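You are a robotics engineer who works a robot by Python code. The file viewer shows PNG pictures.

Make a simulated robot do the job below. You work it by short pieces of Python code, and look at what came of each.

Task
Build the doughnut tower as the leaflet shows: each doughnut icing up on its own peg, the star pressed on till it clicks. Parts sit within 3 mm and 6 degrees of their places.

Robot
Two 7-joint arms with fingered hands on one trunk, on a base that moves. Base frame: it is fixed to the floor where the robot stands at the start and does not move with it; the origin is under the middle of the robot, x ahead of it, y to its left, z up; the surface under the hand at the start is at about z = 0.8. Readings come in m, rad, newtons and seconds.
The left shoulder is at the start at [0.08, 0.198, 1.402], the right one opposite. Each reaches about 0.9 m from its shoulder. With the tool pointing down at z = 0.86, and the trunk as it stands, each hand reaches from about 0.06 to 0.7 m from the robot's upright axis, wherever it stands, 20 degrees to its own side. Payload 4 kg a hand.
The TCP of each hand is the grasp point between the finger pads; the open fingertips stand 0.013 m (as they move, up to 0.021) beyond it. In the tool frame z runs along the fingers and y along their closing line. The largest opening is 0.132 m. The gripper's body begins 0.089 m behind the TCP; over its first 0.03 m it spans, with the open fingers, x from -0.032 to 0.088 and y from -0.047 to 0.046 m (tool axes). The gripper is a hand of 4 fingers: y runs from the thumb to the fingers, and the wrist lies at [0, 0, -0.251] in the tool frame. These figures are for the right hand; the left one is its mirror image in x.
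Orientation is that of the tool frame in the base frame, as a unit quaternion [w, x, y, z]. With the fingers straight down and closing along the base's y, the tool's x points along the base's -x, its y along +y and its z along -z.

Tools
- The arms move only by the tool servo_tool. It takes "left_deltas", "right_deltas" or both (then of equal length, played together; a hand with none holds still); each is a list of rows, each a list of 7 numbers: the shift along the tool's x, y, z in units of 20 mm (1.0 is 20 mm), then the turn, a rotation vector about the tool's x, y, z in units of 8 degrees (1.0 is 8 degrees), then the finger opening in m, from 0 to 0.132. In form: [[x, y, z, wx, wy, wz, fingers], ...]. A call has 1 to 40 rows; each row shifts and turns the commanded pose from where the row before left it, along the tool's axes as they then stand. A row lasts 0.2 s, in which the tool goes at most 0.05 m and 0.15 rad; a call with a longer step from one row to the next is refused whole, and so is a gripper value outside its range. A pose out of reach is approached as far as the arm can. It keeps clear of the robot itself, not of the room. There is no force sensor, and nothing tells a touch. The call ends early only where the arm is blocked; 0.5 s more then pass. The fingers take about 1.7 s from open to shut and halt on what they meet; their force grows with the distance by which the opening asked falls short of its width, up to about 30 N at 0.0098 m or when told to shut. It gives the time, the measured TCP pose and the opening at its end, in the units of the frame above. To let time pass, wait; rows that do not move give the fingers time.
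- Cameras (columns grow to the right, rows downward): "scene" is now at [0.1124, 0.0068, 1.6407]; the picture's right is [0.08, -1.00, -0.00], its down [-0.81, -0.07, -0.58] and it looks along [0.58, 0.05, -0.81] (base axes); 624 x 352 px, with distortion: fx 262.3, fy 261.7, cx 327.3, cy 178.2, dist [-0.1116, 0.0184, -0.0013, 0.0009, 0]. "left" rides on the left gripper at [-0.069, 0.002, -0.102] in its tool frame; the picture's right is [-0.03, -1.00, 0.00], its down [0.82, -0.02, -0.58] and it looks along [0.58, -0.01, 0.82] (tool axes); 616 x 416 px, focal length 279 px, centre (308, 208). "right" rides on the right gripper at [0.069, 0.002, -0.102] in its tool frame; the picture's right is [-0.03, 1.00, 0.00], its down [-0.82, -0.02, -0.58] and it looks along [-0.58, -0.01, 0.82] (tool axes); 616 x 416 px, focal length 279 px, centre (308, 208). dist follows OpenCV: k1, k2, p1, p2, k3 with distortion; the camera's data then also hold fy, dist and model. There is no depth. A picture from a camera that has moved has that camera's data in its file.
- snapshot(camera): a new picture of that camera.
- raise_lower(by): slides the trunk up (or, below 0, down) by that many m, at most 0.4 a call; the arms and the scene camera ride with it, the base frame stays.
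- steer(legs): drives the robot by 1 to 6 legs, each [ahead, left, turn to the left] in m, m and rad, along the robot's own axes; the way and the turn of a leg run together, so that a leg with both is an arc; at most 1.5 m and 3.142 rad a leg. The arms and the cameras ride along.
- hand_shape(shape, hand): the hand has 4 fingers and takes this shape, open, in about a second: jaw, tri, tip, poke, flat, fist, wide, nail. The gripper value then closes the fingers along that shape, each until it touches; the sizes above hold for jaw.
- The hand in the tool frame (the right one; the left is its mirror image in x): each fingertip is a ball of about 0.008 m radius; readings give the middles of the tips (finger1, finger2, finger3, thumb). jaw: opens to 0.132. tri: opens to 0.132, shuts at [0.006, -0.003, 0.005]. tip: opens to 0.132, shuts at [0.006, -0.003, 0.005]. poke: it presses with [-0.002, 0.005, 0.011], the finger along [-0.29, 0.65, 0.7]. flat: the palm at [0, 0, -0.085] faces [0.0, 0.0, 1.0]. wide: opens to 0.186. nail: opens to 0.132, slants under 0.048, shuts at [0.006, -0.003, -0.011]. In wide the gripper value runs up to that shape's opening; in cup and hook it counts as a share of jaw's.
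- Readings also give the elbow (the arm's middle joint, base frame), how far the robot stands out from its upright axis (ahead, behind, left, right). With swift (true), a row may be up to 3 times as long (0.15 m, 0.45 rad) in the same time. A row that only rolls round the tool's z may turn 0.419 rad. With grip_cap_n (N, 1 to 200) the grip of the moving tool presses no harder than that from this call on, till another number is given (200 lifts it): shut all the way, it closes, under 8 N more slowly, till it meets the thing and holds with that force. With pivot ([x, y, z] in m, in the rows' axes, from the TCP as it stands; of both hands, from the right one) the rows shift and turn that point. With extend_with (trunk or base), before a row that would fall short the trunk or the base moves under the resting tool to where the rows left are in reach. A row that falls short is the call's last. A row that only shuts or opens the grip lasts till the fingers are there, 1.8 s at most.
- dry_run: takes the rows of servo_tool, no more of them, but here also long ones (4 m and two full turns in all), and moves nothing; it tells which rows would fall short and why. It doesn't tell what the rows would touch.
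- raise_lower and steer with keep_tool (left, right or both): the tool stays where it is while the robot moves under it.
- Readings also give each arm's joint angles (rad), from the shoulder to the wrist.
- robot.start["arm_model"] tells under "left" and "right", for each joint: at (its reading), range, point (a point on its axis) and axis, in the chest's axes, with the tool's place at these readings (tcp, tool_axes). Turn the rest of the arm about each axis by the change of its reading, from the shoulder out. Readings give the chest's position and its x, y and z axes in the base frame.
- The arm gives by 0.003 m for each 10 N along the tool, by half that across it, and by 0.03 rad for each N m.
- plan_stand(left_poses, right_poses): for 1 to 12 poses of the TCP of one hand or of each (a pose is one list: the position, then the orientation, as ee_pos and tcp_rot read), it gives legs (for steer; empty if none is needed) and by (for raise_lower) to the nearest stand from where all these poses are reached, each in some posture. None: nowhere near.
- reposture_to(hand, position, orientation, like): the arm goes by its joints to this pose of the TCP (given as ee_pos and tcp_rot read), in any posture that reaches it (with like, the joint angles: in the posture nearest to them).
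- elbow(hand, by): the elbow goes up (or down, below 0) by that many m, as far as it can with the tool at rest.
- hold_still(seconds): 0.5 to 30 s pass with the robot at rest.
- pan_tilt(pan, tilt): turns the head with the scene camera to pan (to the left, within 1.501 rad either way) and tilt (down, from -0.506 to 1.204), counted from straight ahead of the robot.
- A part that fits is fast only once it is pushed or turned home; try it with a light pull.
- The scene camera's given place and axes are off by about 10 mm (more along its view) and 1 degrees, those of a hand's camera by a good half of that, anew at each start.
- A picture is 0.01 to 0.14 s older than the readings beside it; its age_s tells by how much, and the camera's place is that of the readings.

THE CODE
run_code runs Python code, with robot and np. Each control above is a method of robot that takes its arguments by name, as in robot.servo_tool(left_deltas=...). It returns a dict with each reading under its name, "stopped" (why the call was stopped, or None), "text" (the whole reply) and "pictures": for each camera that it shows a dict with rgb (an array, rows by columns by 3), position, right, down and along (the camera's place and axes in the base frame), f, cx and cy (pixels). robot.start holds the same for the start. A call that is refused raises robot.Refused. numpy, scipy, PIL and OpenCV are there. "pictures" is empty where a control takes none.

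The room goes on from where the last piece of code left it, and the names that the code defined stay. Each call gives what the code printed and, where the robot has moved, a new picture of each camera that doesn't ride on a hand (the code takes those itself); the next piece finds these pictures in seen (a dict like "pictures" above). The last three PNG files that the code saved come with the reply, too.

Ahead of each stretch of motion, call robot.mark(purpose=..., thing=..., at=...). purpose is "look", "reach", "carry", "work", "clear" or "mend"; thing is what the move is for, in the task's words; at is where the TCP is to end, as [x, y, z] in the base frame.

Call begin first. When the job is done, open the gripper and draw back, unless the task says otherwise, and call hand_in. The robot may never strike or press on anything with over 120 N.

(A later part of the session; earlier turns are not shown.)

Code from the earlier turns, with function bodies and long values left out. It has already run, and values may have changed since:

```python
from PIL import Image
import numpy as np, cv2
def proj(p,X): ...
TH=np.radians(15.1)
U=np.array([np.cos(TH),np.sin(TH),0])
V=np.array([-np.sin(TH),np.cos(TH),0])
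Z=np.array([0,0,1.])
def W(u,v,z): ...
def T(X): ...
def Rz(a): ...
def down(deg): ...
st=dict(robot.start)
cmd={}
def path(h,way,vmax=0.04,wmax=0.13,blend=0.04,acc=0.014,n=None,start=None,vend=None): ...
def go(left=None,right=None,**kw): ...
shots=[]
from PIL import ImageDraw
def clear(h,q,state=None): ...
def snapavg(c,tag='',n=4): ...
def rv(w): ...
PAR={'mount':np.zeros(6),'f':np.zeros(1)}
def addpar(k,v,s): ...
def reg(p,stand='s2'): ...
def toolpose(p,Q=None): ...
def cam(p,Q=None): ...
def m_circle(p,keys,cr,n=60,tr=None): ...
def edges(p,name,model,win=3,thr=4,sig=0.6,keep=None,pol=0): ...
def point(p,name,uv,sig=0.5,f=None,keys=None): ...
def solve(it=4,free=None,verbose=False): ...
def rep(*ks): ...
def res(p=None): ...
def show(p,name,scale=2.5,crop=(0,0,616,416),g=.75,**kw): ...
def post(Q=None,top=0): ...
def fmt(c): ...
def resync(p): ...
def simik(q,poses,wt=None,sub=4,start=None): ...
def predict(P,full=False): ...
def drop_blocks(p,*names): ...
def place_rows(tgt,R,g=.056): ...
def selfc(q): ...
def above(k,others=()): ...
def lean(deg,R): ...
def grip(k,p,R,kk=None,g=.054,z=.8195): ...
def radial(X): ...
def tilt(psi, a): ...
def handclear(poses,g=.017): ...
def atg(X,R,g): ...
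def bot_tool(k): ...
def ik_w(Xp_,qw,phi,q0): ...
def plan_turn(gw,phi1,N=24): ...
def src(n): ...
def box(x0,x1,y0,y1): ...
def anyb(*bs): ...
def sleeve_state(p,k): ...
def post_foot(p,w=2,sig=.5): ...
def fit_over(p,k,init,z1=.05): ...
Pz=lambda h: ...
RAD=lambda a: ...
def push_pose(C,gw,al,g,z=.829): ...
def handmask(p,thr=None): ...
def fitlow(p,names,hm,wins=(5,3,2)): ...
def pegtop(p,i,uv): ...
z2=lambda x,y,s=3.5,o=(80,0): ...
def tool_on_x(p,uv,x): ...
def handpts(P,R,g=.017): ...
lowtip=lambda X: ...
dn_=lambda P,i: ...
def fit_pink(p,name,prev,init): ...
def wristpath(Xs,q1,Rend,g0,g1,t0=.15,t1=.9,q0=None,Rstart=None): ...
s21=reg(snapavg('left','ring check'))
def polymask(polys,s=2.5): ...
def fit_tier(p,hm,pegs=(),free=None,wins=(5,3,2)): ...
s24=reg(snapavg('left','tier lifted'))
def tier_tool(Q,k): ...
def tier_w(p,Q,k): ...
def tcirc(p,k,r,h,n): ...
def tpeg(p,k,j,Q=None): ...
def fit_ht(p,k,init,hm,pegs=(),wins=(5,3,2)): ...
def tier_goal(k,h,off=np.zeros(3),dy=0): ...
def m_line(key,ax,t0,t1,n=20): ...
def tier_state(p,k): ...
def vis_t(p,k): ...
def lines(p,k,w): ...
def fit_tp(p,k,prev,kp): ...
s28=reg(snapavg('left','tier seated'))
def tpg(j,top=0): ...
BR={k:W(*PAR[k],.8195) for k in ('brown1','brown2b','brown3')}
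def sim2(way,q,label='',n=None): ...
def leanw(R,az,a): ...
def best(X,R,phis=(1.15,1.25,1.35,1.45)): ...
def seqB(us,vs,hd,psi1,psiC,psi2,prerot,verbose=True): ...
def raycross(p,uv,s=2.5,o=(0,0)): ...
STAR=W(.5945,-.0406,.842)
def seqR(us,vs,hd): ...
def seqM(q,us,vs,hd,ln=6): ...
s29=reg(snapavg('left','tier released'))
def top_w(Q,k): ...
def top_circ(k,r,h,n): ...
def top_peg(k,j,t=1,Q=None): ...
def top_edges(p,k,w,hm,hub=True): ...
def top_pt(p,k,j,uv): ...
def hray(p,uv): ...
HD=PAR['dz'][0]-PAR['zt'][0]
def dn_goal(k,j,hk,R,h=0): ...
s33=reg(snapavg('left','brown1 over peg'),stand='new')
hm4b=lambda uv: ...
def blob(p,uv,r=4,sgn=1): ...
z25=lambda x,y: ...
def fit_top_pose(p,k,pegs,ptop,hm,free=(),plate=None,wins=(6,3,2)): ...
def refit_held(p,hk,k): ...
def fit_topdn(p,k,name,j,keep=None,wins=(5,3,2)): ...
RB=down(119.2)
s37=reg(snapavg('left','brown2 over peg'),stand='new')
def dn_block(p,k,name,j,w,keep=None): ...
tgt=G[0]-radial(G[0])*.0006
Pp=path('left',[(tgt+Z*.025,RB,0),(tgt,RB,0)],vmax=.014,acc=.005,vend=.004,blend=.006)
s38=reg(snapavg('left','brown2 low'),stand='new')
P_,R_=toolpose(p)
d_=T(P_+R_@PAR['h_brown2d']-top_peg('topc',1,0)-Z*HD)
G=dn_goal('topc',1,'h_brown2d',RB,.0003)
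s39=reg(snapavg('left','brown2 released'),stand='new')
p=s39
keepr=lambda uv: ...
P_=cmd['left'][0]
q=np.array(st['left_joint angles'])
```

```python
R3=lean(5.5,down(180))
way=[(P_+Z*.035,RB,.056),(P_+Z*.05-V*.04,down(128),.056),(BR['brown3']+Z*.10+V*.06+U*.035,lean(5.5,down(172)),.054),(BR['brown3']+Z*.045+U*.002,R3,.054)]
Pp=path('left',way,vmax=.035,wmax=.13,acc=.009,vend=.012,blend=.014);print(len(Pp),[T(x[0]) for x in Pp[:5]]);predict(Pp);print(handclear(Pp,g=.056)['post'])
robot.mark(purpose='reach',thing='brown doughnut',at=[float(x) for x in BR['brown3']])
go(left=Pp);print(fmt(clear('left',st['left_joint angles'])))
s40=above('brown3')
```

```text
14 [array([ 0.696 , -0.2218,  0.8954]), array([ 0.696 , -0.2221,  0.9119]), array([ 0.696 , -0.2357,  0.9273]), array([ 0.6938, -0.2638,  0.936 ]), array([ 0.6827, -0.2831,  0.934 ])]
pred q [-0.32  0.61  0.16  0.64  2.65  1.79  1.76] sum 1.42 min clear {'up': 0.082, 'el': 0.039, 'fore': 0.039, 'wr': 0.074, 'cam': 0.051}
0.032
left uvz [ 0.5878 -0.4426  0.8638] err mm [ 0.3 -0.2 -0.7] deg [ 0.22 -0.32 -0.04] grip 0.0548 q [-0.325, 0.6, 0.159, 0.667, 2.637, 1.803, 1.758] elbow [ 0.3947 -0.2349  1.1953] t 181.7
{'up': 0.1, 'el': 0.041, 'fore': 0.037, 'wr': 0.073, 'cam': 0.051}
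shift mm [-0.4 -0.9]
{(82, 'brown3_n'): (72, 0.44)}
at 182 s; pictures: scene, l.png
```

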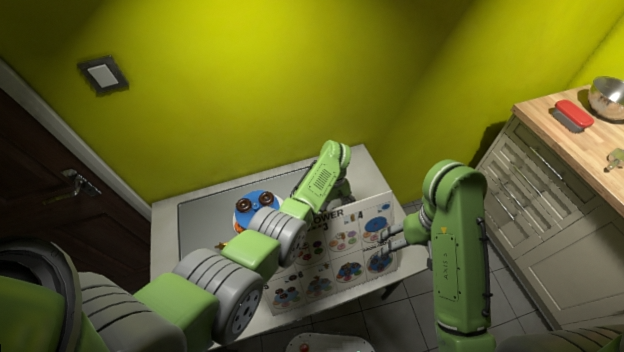

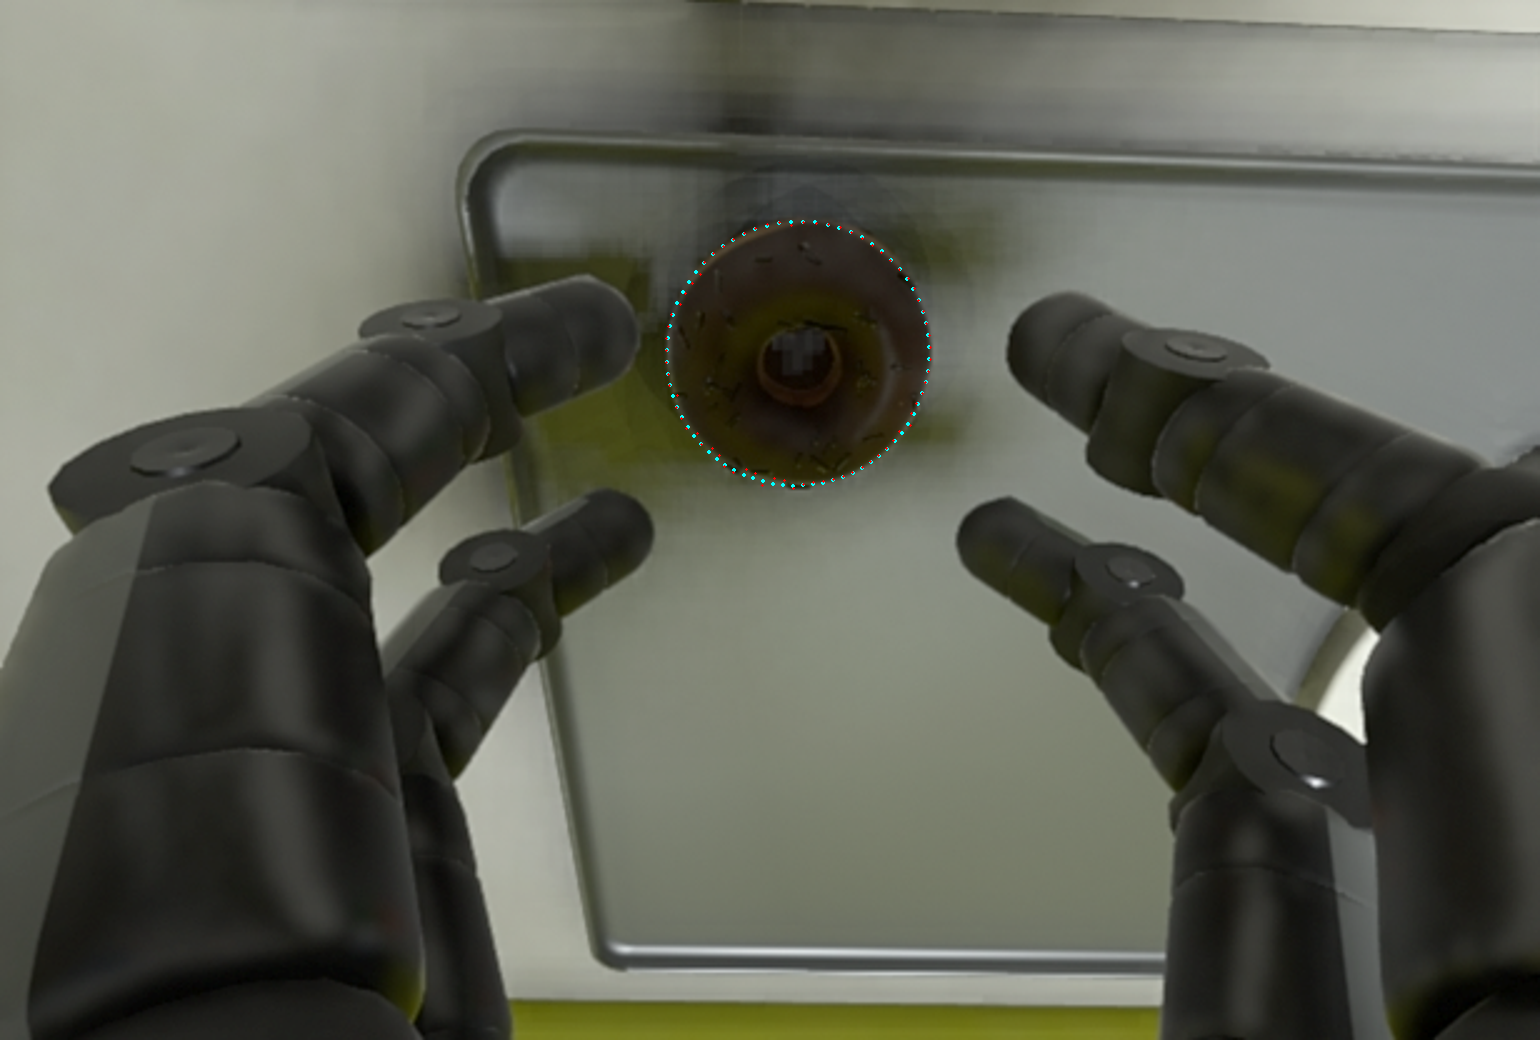

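```python
PAR['brown3_n']=PAR['brown3_n']-T(radial(BR['brown3']))[:2]*.0008
sc0=seen['scene']['rgb'].copy()
s41=grip('brown3',s40,R3,kk='brown3_n',g=.053,z=.8208)
```

```text
pred q [-0.32  0.79 -0.05  0.47  2.77  1.52  1.86] sum 1.21 min clear {'up': 0.1, 'el': 0.037, 'fore': 0.027, 'wr': 0.073, 'cam': 0.053}
left uvz [ 0.5865 -0.4439  0.8213] err mm [ 1.7 -1.2  0.5] deg [ 0.07  0.27 -0.03] grip 0.0384 q [-0.325, 0.824, -0.072, 0.442, 2.775, 1.504, 1.866] elbow [ 0.4122 -0.2561  1.2175] t 184.4
[[-0.018, 0.0284, 0.0046], [0.0178, 0.0278, 0.0049], [0.0172, -0.0274, 0.0061], [-0.0177, -0.0276, 0.0055]] {'up': 0.111, 'el': 0.043, 'fore': 0.03, 'wr': 0.077, 'cam': 0.071}
h_brown3 [0.3 0.5 5.2] +- [0.2 0.1 0.2]
{(83, 'h_brown3'): (71, 0.71), (83, 'h_brown3_in'): (24, 0.45)}
at 184 s; pictures: scene, l.png
```

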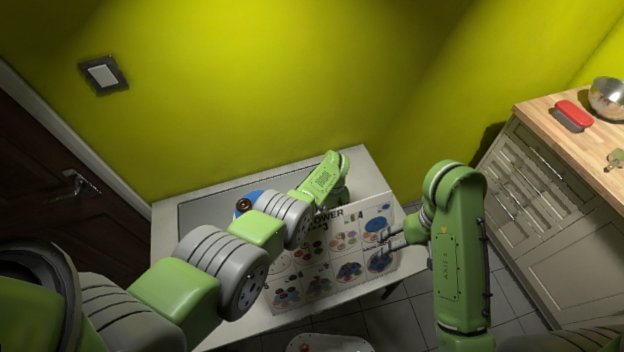

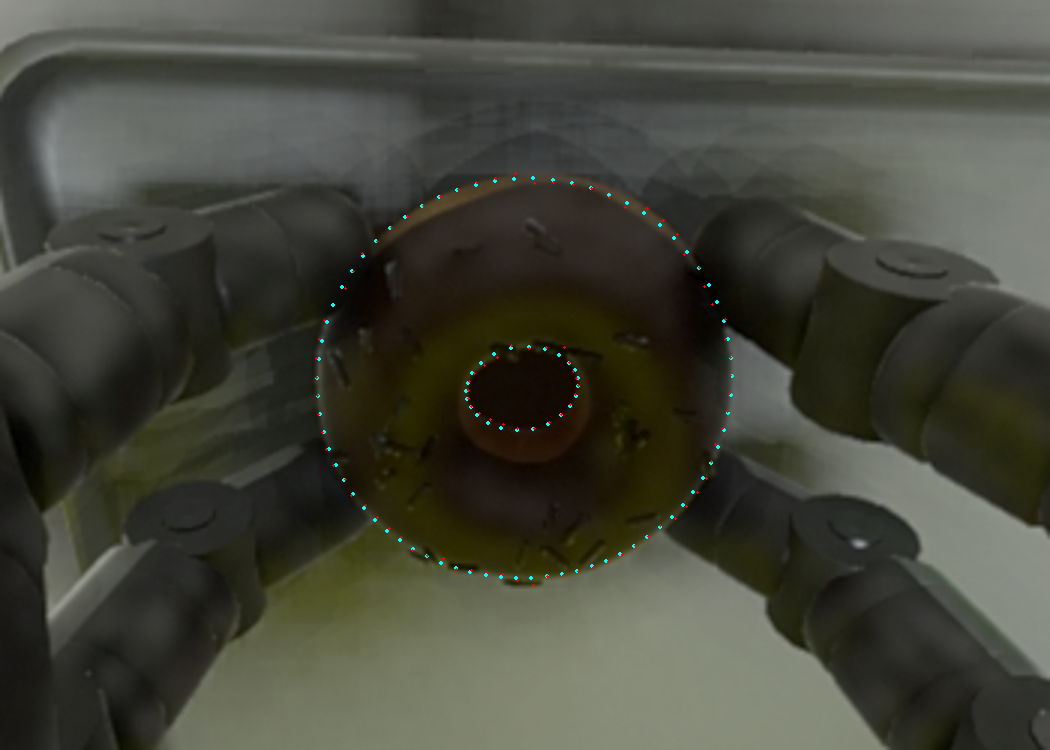

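```python
RA=lean(5.5,down(179.2));G=dn_goal('topc',0,'h_brown3',RA,.028);P_=cmd['left'][0]
for zz,uu in ((.10,.02),(.13,.03),(.12,.05)):
    way=[(P_+Z*.05+U*.003,R3,0),(P_+Z*zz+U*uu+V*.07,R3,0),(G[0]+Z*.03-V*.06,RA,0),(G[0]+Z*.012,RA,0),G]
    Pp=path('left',way,vmax=.035,acc=.009,vend=.006,blend=.03)
    Q=simik(st['left_joint angles'],Pp+[dn_goal('topc',0,'h_brown3',RA,h) for h in (.02,.01,0)],start=tuple(cmd['left'][:2]),sub=8)
    print(len(Pp),[round(float(min(clear('left',x).values())),3) for x in Q],Q[-1].round(2))
```

```text
14 [0.029, 0.033, 0.04, 0.042, 0.041, 0.041, 0.044, 0.046, 0.047, 0.045, 0.042, 0.04, 0.037, 0.034, 0.031, 0.027, 0.021] [0.19 0.05 0.58 1.03 2.4  2.18 1.04]
15 [0.029, 0.033, 0.041, 0.044, 0.039, 0.04, 0.045, 0.048, 0.051, 0.049, 0.045, 0.042, 0.04, 0.037, 0.035, 0.031, 0.027, 0.022] [0.19 0.04 0.59 1.02 2.4  2.18 1.04]
15 [0.029, 0.033, 0.041, 0.047, 0.053, 0.058, 0.059, 0.054, 0.05, 0.048, 0.045, 0.042, 0.04, 0.037, 0.035, 0.031, 0.027, 0.022] [0.19 0.04 0.59 1.02 2.4  2.18 1.04]
at 184 s; pictures: none, as the robot has not moved
```

```python
way=[(P_+Z*.05+U*.003,R3,0),(P_+Z*.11+U*.03+V*.07,R3,0),(G[0]+Z*.025-V*.06,RA,0),(G[0]+Z*.012,RA,0),G]
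Pp=path('left',way,vmax=.035,acc=.009,vend=.006,blend=.03)
robot.mark(purpose='carry',thing='brown doughnut',at=[float(x) for x in dn_goal('topc',0,'h_brown3',RA)[0]])
go(left=Pp);print(fmt(clear('left',st['left_joint angles'])))
s42=reg(snapavg('left','brown3 over peg'),stand='new');p=s42
addpar(p['k'],PAR[s39['k']].copy(),[.002,.002,.001,.004,.004,.005])
show(p,'b.png',2.5,g=.6,pts=[top_peg('topc',j) for j in range(3)]+[post(top=1)],circs=[(top_w(PAR,'topc')[0],.0791)])
```

```text
left uvz [ 0.6288 -0.1808  0.9162] err mm [ 0.9 -0.4  1.5] deg [-0.22  0.32  0.09] grip 0.0369 q [0.197, 0.017, 0.661, 1.037, 2.34, 2.283, 0.972] elbow [ 0.354  -0.1067  1.1577] t 188.2
{'up': 0.104, 'el': 0.035, 'fore': 0.037, 'wr': 0.111, 'cam': 0.063}
at 188 s; pictures: scene, b.png
```

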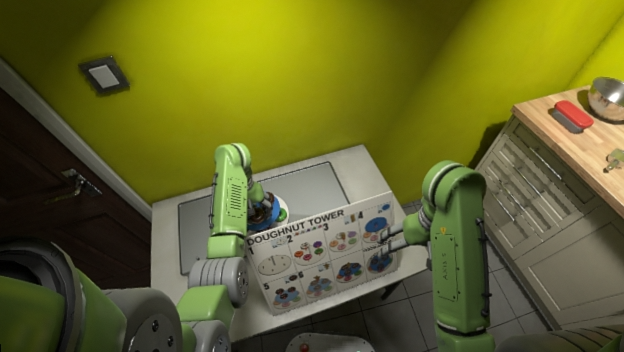

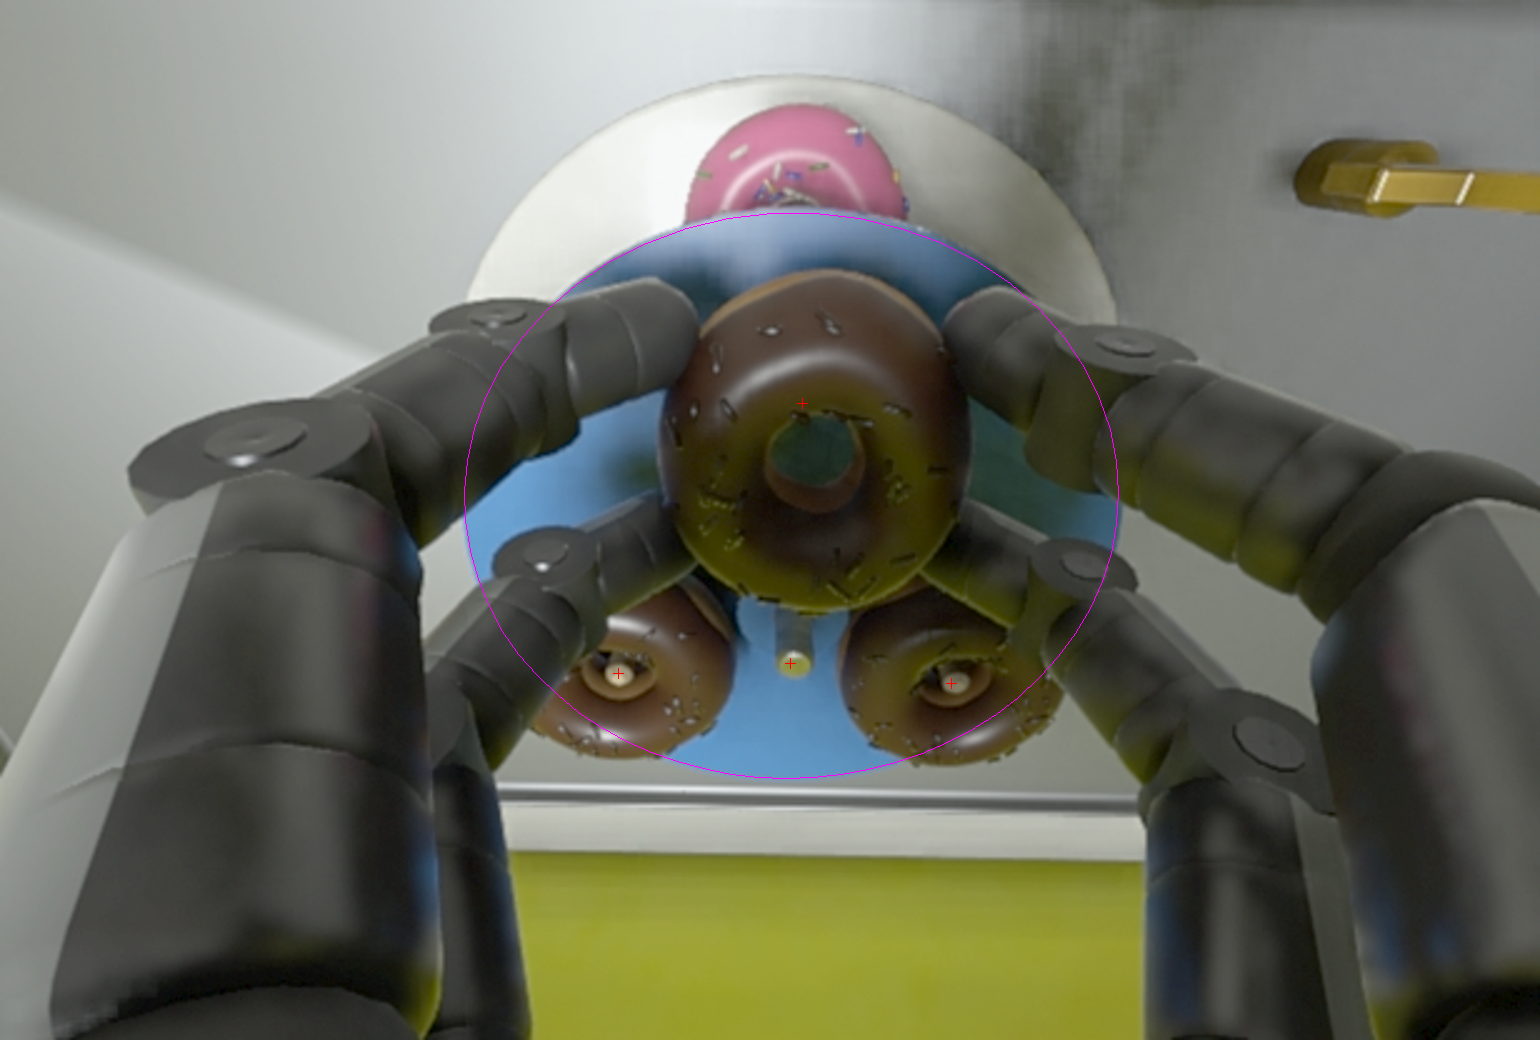

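```python
p=s42
addpar('topd',PAR['topc'].copy(),[.0005,.0005,.0005,.005,.005,.01])
keepr=lambda uv:(uv[:,1]<112)|box(180,196,198,228)(uv)|box(440,455,200,220)(uv)|box(275,355,298,320)(uv)
fit_top_pose(p,'topd',[(1,z25(619,673)),(2,z25(955,683))],z25(794,664),keepr,free=['topd'],plate=lambda uv:(uv[:,1]<117),wins=(4,2))
rep('topd');print('yaw',np.degrees(PAR['topd'][5]))
refit_held(p,'h_brown3','h_brown3b')
P_,R_=toolpose(p);print('doughnut - seat mm',(T(P_+R_@PAR['h_brown3b']-top_peg('topd',0,0)-Z*HD)*1000).round(1))
fit_topdn(p,'topd','o_b2b',1,keep=lambda uv:(uv[:,1]>285)|((uv[:,0]>280)&(uv[:,1]>242)));fit_topdn(p,'topd','o_b1b',2,keep=lambda uv:(uv[:,1]>280)|((uv[:,0]<345)&(uv[:,1]>250)))
show(p,'b.png',3.5,(160,0,480,330),g=.6,pts=[top_peg('topd',j) for j in range(3)]+[post(top=1)])
```

```text
shot84 [ 0.2  0.6 -0.7 -3.4 -2.1  4.1] +- [0.3 0.3 0.3 2.1 2.6 4.6]
{(84, 'tpeg1'): (1, 0.16), (84, 'tpeg2'): (1, 0.15), (84, 'posttop'): (1, 0.15), (84, 'toprim'): (57, 0.17), (84, 'plate'): (60, 0.29)}
topd [  -0.6    0.1  869.2   -4.    -2.4 3126.7] +- [0.2 0.2 0.4 3.8 3.5 6.3]
yaw 179.14900233064927
h_brown3b [ 0.1 -0.1  4.7] +- [0.2 0.2 0.3]
doughnut - seat mm [-0.1  0.7 29.2]
o_b2b offset mm [-0.2  0.2]
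o_b1b offset mm [-1.2 -0.4]
at 188 s; pictures: b.png
```

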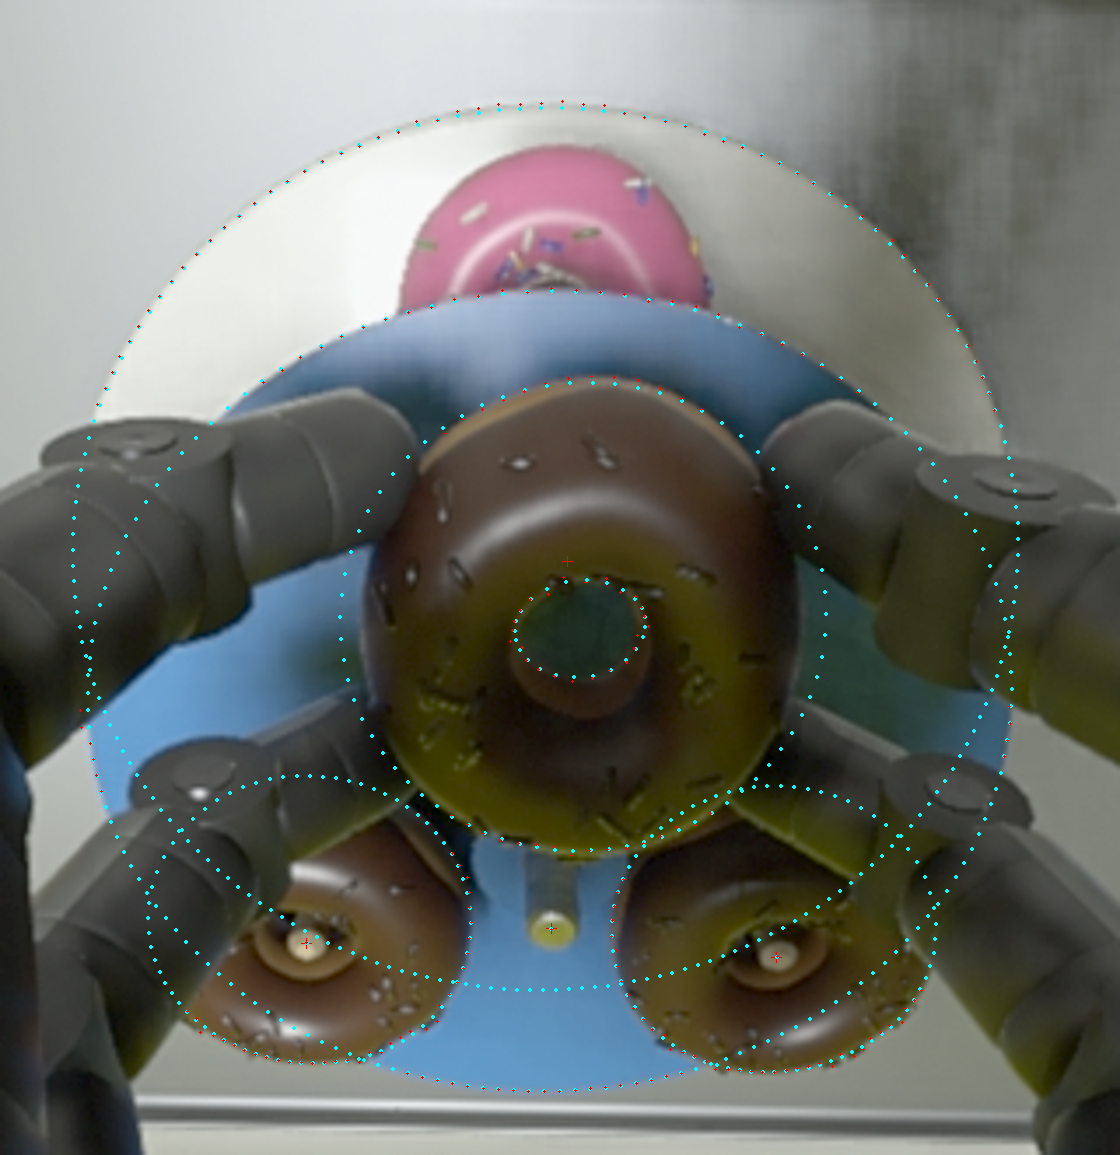

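```python
drop_blocks(s42,'h_brown3b','h_brown3b_in')
resync(s42)
G=dn_goal('topd',0,'h_brown3b',RA,.0003);tgt=G[0]-radial(G[0])*.0006+V*.0003
Pp=place_rows(tgt,RA);predict(Pp)
go(left=Pp);print(fmt(clear('left',st['left_joint angles'])))
s43=reg(snapavg('left','brown3 released'),stand='new');p=s43
addpar(p['k'],PAR[s42['k']].copy(),[.001,.001,.001,.003,.003,.004])
show(p,'b.png',2.5,g=.6,pts=[top_peg('topd',j) for j in range(3)]+[post(top=1)],circs=[(top_w(PAR,'topd')[0],.0791)])
```

```text
pred q [0.19 0.05 0.57 1.03 2.41 2.16 1.05] sum 1.65 min clear {'up': 0.101, 'el': 0.023, 'fore': 0.021, 'wr': 0.11, 'cam': 0.064}
left uvz [ 0.6294 -0.1815  0.8865] err mm [ 1.6 -0.8  0.3] deg [ 0.1  -0.54 -0.28] grip 0.0584 q [0.19, 0.047, 0.572, 1.03, 2.412, 2.155, 1.049] elbow [ 0.3526 -0.1102  1.1478] t 191.1
{'up': 0.101, 'el': 0.024, 'fore': 0.022, 'wr': 0.113, 'cam': 0.076}
at 191 s; pictures: scene, b.png
```

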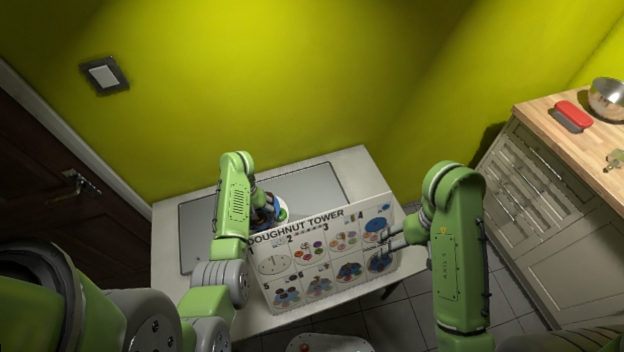

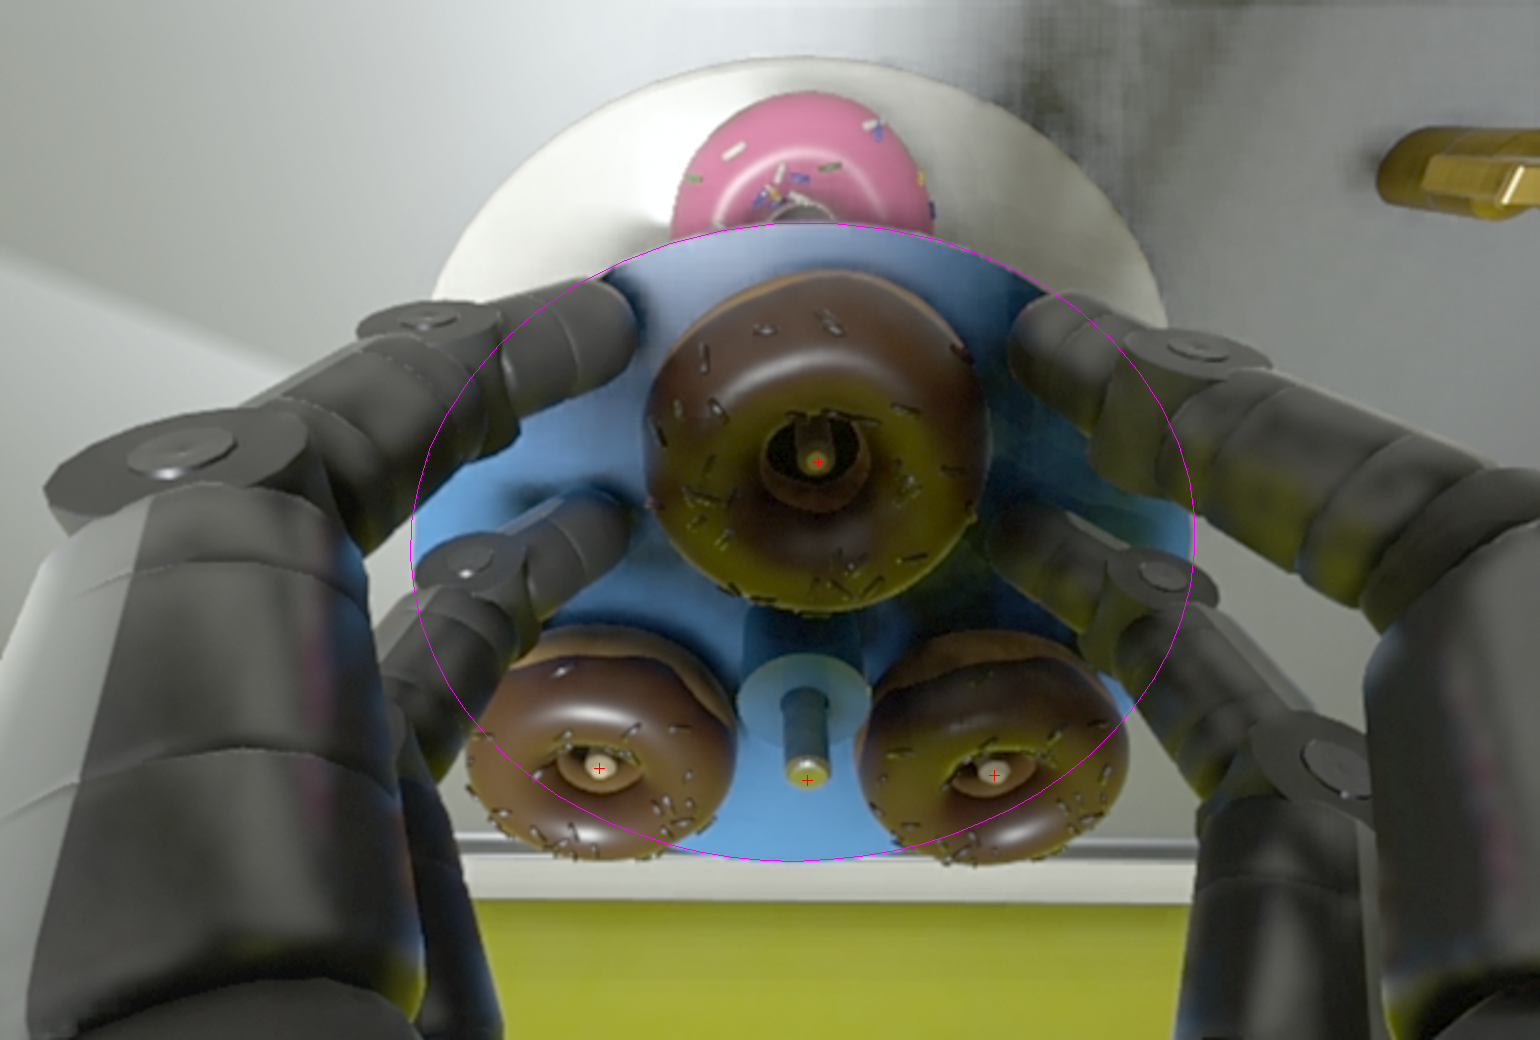

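```python
p=s43
addpar('tope',PAR['topd'].copy(),[.0005,.0005,.0005,.005,.005,.01])
keepr=lambda uv:(uv[:,1]<110)|box(160,172,206,226)(uv)|box(470,482,206,226)(uv)|box(275,355,330,350)(uv)
fit_top_pose(p,'tope',[(0,z25(817,461)),(1,z25(600,768)),(2,z25(994,772))],z25(807,775),keepr,free=['tope'],plate=lambda uv:(uv[:,1]<117),wins=(3,2))
rep('tope');print('yaw',np.degrees(PAR['tope'][5]),'tilt',np.degrees(PAR['tope'][3:5]))
fit_topdn(p,'tope','o_b3',0);fit_topdn(p,'tope','o_b2c',1,keep=lambda uv:uv[:,0]>205);fit_topdn(p,'tope','o_b1c',2)
tiles=[]
for s in (s33,s28,s29,s42,s21,s24):
    uv=proj(cam(s),STAR-Z*.008)[0];x,y=int(np.clip(uv[0],62,554)),int(np.clip(uv[1],62,354))
    tiles.append(Image.fromarray((255*(s['rgb']/255.)**.7).astype(np.uint8)).crop((x-62,y-62,x+62,y+62)).resize((496,496),Image.LANCZOS))
M=Image.new('RGB',(1488,992))
for i,t in enumerate(tiles): M.paste(t,(496*(i%3),496*(i//3)))
M.save('a.png')
print([(s['id'],s['tag'],proj(cam(s),STAR)[0].round(0),T(cam(s)['position']).round(2)) for s in shots if s['cam']=='left' and 'k' in s and (cam(s)['along']@(STAR-cam(s)['position']))>0 and 0<proj(cam(s),STAR)[0][0]<616 and 0<proj(cam(s),STAR)[0][1]<416])
```

```text
shot85 [ 0.4  0.7  0.1 -3.7  0.1  3.5] +- [0.2 0.2 0.2 1.7 2.3 3.7]
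{(85, 'tpeg0'): (1, 0.29), (85, 'tpeg1'): (1, 0.06), (85, 'tpeg2'): (1, 0.24), (85, 'posttop'): (1, 0.07), (85, 'toprim'): (45, 0.51), (85, 'plate'): (57, 0.32)}
tope [  -0.3    0.   869.4   -5.1   -8.6 3130.4] +- [0.2 0.1 0.3 2.9 3.  4.2]
yaw 179.36147666469026 tilt [-0.2946 -0.4923]
o_b3 offset mm [0.7 0.2]
o_b2c offset mm [-1.2  0.3]
o_b1c offset mm [-1.4 -0.5]
[(4, 'wait', array([367., 146.]), array([0.51, 0.11, 1.19])), (26, 'after step', array([510., 209.]), array([ 0.53, -0.18,  0.97])), (31, 'green over peg', array([572., 348.]), array([ 0.63, -0.29,  0.96])), (32, 'green released', array([610., 390.]), array([ 0.63, -0.29,  0.93])), (37, 'above sleeve', array([274., 228.]), array([0.59, 0.1 , 1.  ])), (38, 'just above sleeve', array([274., 229.]), array([0.59, 0.1 , 1.  ])), (43, 'above sleeve 2', array([297., 254.]), array([0.57, 0.12, 1.  ])), (44, 'around sleeve', array([285., 340.]), array([0.58, 0.11, 0.93])), (45, 'grip sleeve', array([287., 340.]), array([0.58, 0.11, 0.93])), (48, 'above sleeve 3', array([292., 237.]), array([0.58, 0.1 , 1.  ])), (59, 'behind pink', array([ 28., 340.]), array([ 0.54, -0.13,  0.96])), (63, 'ring check', array([179., 350.]), array([ 0.58, -0.12,  1.  ])), (64, 'above hub', array([525., 280.]), array([0.78, 0.  , 0.96])), (65, 'at hub', array([574., 335.]), array([0.78, 0.01, 0.92])), (66, 'tier lifted', array([525., 281.]), array([0.78, 0.01, 0.95])), (67, 'tier beside post', array([367., 216.]), array([ 0.74, -0.11,  1.04])), (68, 'tier over post', array([296., 254.]), array([ 0.71, -0.21,  1.03])), (69, 'tier threaded', array([298., 261.]), array([ 0.71, -0.21,  1.02])), (70, 'tier seated', array([293., 290.]), array([ 0.71, -0.21,  0.98])), (71, 'tier released', array([240., 243.]), array([ 0.71, -0.2 ,  1.04])), (72, 'after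 drive', array([ 80., 374.]), array([ 0.78, -0.58,  1.04])), (75, 'brown1 over peg', array([55., 55.]), array([ 0.72, -0.09,  1.01])), (76, 'brown1 released', array([ 5., 60.]), array([ 0.72, -0.09,  0.98])), (84, 'brown3 over peg', array([572.,  81.]), array([ 0.58, -0.19,  1.01]))]
at 191 s; pictures: a.png
```

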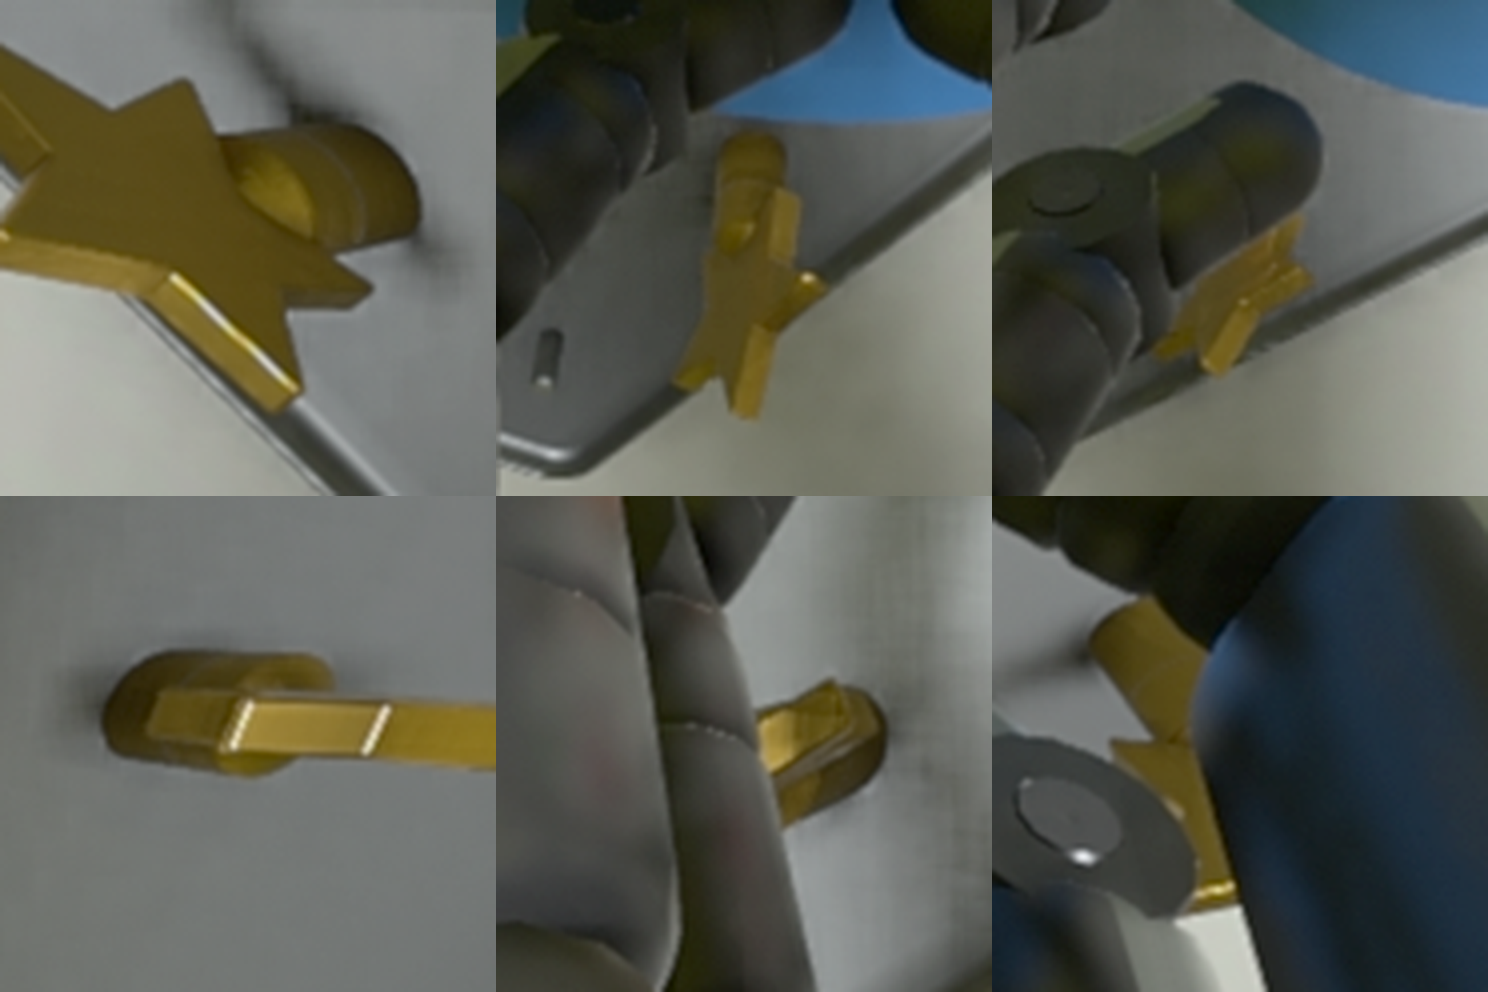

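```python
addpar('sgeo',[.025,.0115,.006,.008,.038,.016],[.002,.002,.001,.001,.004,.005])   # R out, r in, thickness, socket R, centre over socket's mouth, centre over socket's top
addpar('sw',[.5945,-.0406,.842,0,0,0],[.003,.003,.004,.01,.01,.08])
def sframe(k):
    def f(Q): q=Q[k];return W(*q[:3]),rv(U*q[3]+V*q[4])@Rz(TH+q[5])     # x: plate's normal, y: across, z: up
    return f
def svert(Q,i,side):
    g=Q['sgeo'];r=g[0] if i%2==0 else g[1];a=np.pi/2+i*np.pi/5;return np.array([side*g[2]/2,r*np.cos(a),r*np.sin(a)])   # 0 top; 2: -y arm; 4: -y leg; 6: +y leg; 8: +y arm
def spt(p,fr,keys,i,side,uv,sig=.6): point(p,'sv%d_%d'%(i,side),uv,sig=sig,f=lambda Q:fr(Q)[0]+fr(Q)[1]@svert(Q,i,side),keys=keys+['sgeo'])
def sedge(fr,keys,segs,n=6):
    t=np.linspace(.2,.8,n)
    def f(Q):
        o,R=fr(Q);return np.concatenate([o+(np.outer(1-t,svert(Q,i,s))+np.outer(t,svert(Q,(i+1)%10,s)))@R.T for i,s in segs])
    o,R=fr(PAR);tt=np.concatenate([np.tile(R@(svert(PAR,(i+1)%10,s)-svert(PAR,i,s)),(n,1)) for i,s in segs]);tt/=np.linalg.norm(tt,axis=1)[:,None]
    return keys+['sgeo'],f,np.cross(tt,R[:,0])+R[:,0]*.01,tt
def ssock(fr): return lambda Q:(fr(Q)[0]-fr(Q)[1][:,2]*Q['sgeo'][4],fr(Q)[1][:,2])
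def sdraw(p,fr,name,scale,crop,g=.7):
    show(p,name,scale,crop,g=g);im=Image.open(name);d=ImageDraw.Draw(im);c=cam(p);o,R=fr(PAR);G_=PAR['sgeo']
    f=lambda X:[((uv[0]+.5-crop[0])*scale,(uv[1]+.5-crop[1])*scale) for uv in proj(c,X)]
    for s,col in ((1,'lime'),(-1,'magenta')): d.line(f(np.array([o+R@svert(PAR,i%10,s) for i in range(11)])),fill=col)
    t=np.linspace(0,2*np.pi,40)
    for h in (G_[4],G_[5]): d.line(f(o+np.c_[G_[3]*np.cos(t),G_[3]*np.sin(t),-h+0*t]@R.T),fill='white')
    im.save(name);return im
fr=sframe('sw');t4=lambda x,y,o:z2(x,y,4,o)
for i,uv in ((7,(117,110)),(6,(187,78)),(4,(373,288)),(3,(285,310)),(2,(302,392)),(1,(175,272)),(9,(52,150))): spt(s33,fr,['sw'],i,1,t4(*uv,(0,0)))
spt(s33,fr,['sw'],2,-1,t4(277,413,(0,0)))
o42=(554-62,int(np.clip(proj(cam(s42),STAR-Z*.008)[0][1],62,354))-62)
for i,s,uv in ((2,-1,(250,700-496)),(2,1,(233,750-496)),(1,-1,(388,706-496)),(1,1,(366,754-496)),(4,-1,(160,688-496)),(4,1,(147,732-496))): spt(s42,fr,['sw'],i,s,t4(*uv,o42),1.0)
solve(3,free=['sw','sgeo']);rep('sw');rep('sgeo')
M=Image.new('RGB',(1500,1000))
for i,(s,cr) in enumerate(((s33,(0,0,125,125)),(s28,(235,215,360,340)),(s42,(491,10,616,135)),(shots[37],(215,165,340,290)),(shots[44],(225,260,350,385)),(s29,(180,180,305,305)))): M.paste(sdraw(s,fr,'a.png',4,cr),(500*(i%3),500*(i//3)))
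M.save('a.png')
```

```text
sw [590.8 -37.8 844.7   3.1   5.5 -24.1] +- [ 0.2  0.2  0.3  5.9  7.5 11.5]
sgeo [25.1 12.8  5.4  8.  38.  16. ] +- [0.2 0.2 0.3 1.  4.  5. ]
at 191 s; pictures: a.png
```

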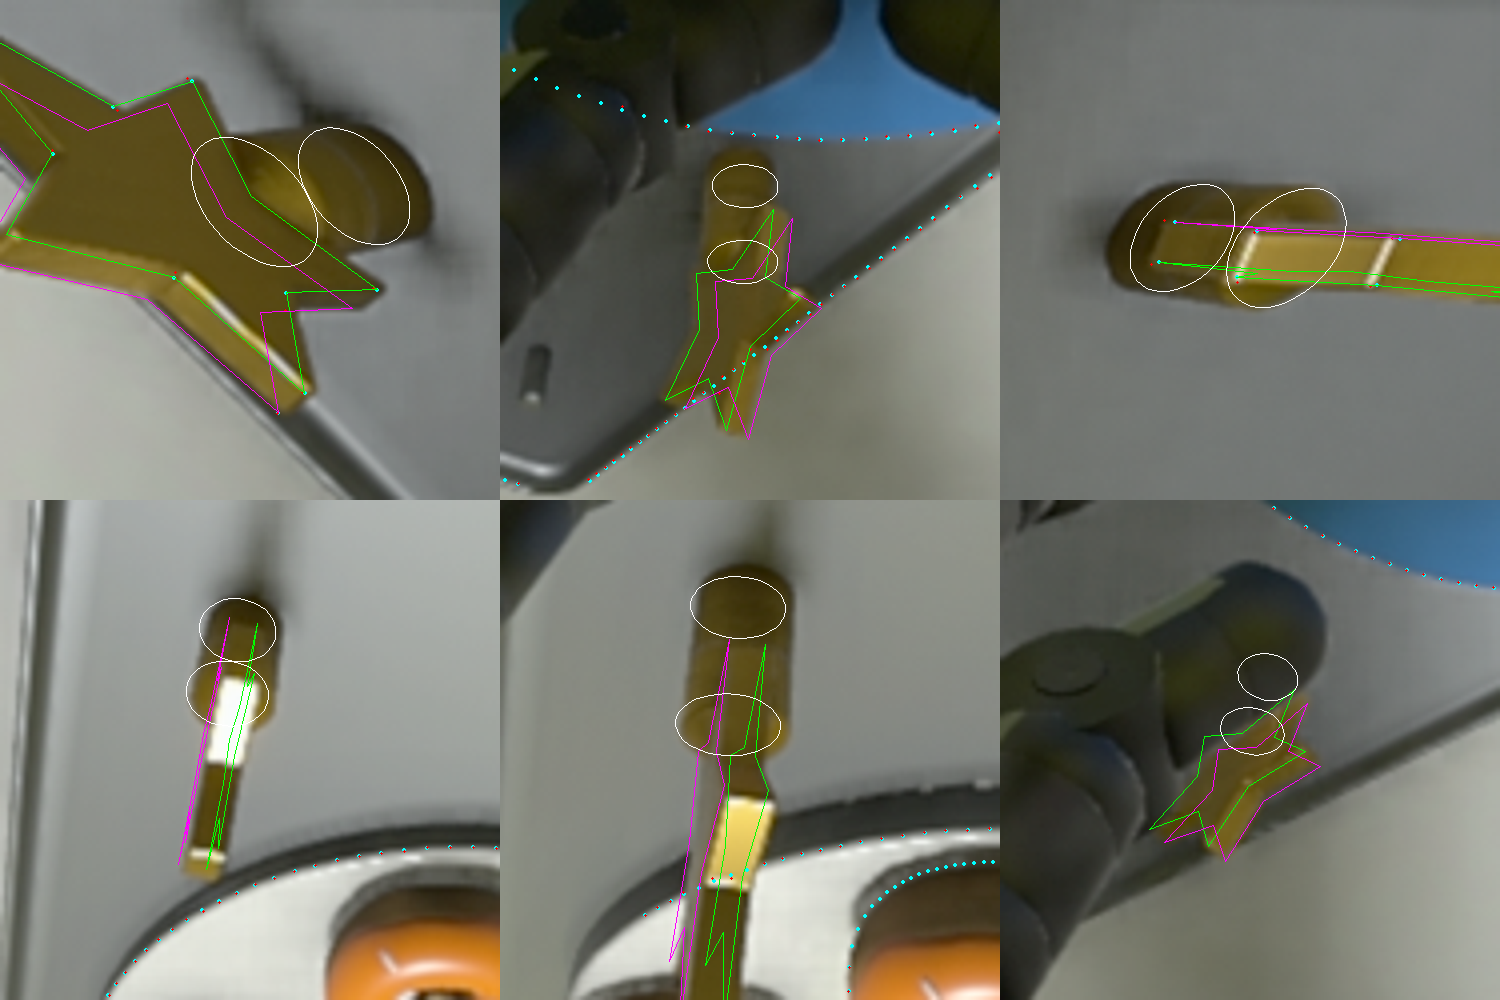

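```python
PAR['sgeo'][3:]=[.0083,.041,.017];addpar('sgeo',PAR['sgeo'].copy(),[.001,.001,.0005,.0005,.001,.003])
SC=W(*PAR['sw'][:3]);Rs=tilt(89,11)
resync(s43);P_=cmd['left'][0]
A_=atg(SC+Z*.045,Rs,.036)
way=[(P_+Z*.035+U*.001,RA,.056),(P_+Z*.052+V*.025,lean(4,down(168)),.054),(A_[0]+Z*.035-V*.015,tilt(100,9),.04),A_]
Pp=path('left',way,vmax=.035,wmax=.135,acc=.009,vend=.012,blend=.014);print(len(Pp),[T(x[0]) for x in Pp[:4]]);predict(Pp);print(handclear(Pp,g=.056))
Q=simik(st['left_joint angles'],Pp+[atg(SC+Z*h,Rs,0) for h in (.03,.015,0)],start=tuple(cmd['left'][:2]),sub=8);print(min((selfc(x) for x in Q),key=lambda a:a[2]),Q[-1].round(2))
robot.mark(purpose='reach',thing='star',at=[float(x) for x in atg(SC,Rs,0)[0]])
go(left=Pp)
s44=reg(snapavg('left','above star'),stand='new');p=s44
addpar(p['k'],PAR[s43['k']].copy(),[.001,.001,.001,.003,.003,.004])
sdraw(p,fr,'b.png',2.5,(0,0,616,416));sdraw(p,fr,'a.png',7,(250,60,400,210))
```

```text
16 [array([ 0.6294, -0.1814,  0.895 ]), array([ 0.6299, -0.1812,  0.9118]), array([ 0.6298, -0.1736,  0.9268]), array([ 0.6289, -0.1579,  0.9369])]
pred q [ 0.62 -0.33  0.91  1.09  2.61  2.1  -0.9 ] sum 1.66 min clear {'up': 0.102, 'el': 0.027, 'fore': 0.027, 'wr': 0.083, 'cam': 0.056}
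{'star': 0.027, 'dn': 0.042, 'post': 0.032, 'bl': 0.093, 'floor': 0.065}
[0.024 0.165 0.065] [ 0.62 -0.26  0.78  1.03  2.7   1.93 -0.83]
left uvz [ 0.592  -0.0542  0.8993] err mm [1.6 0.3 1.3] deg [ 0.18  0.42 -0.18] grip 0.0345 q [0.614, -0.314, 0.892, 1.093, 2.601, 2.115, -0.904] elbow [ 0.2929 -0.0644  1.154 ] t 194.8
at 195 s; pictures: scene, b.png, a.png
```

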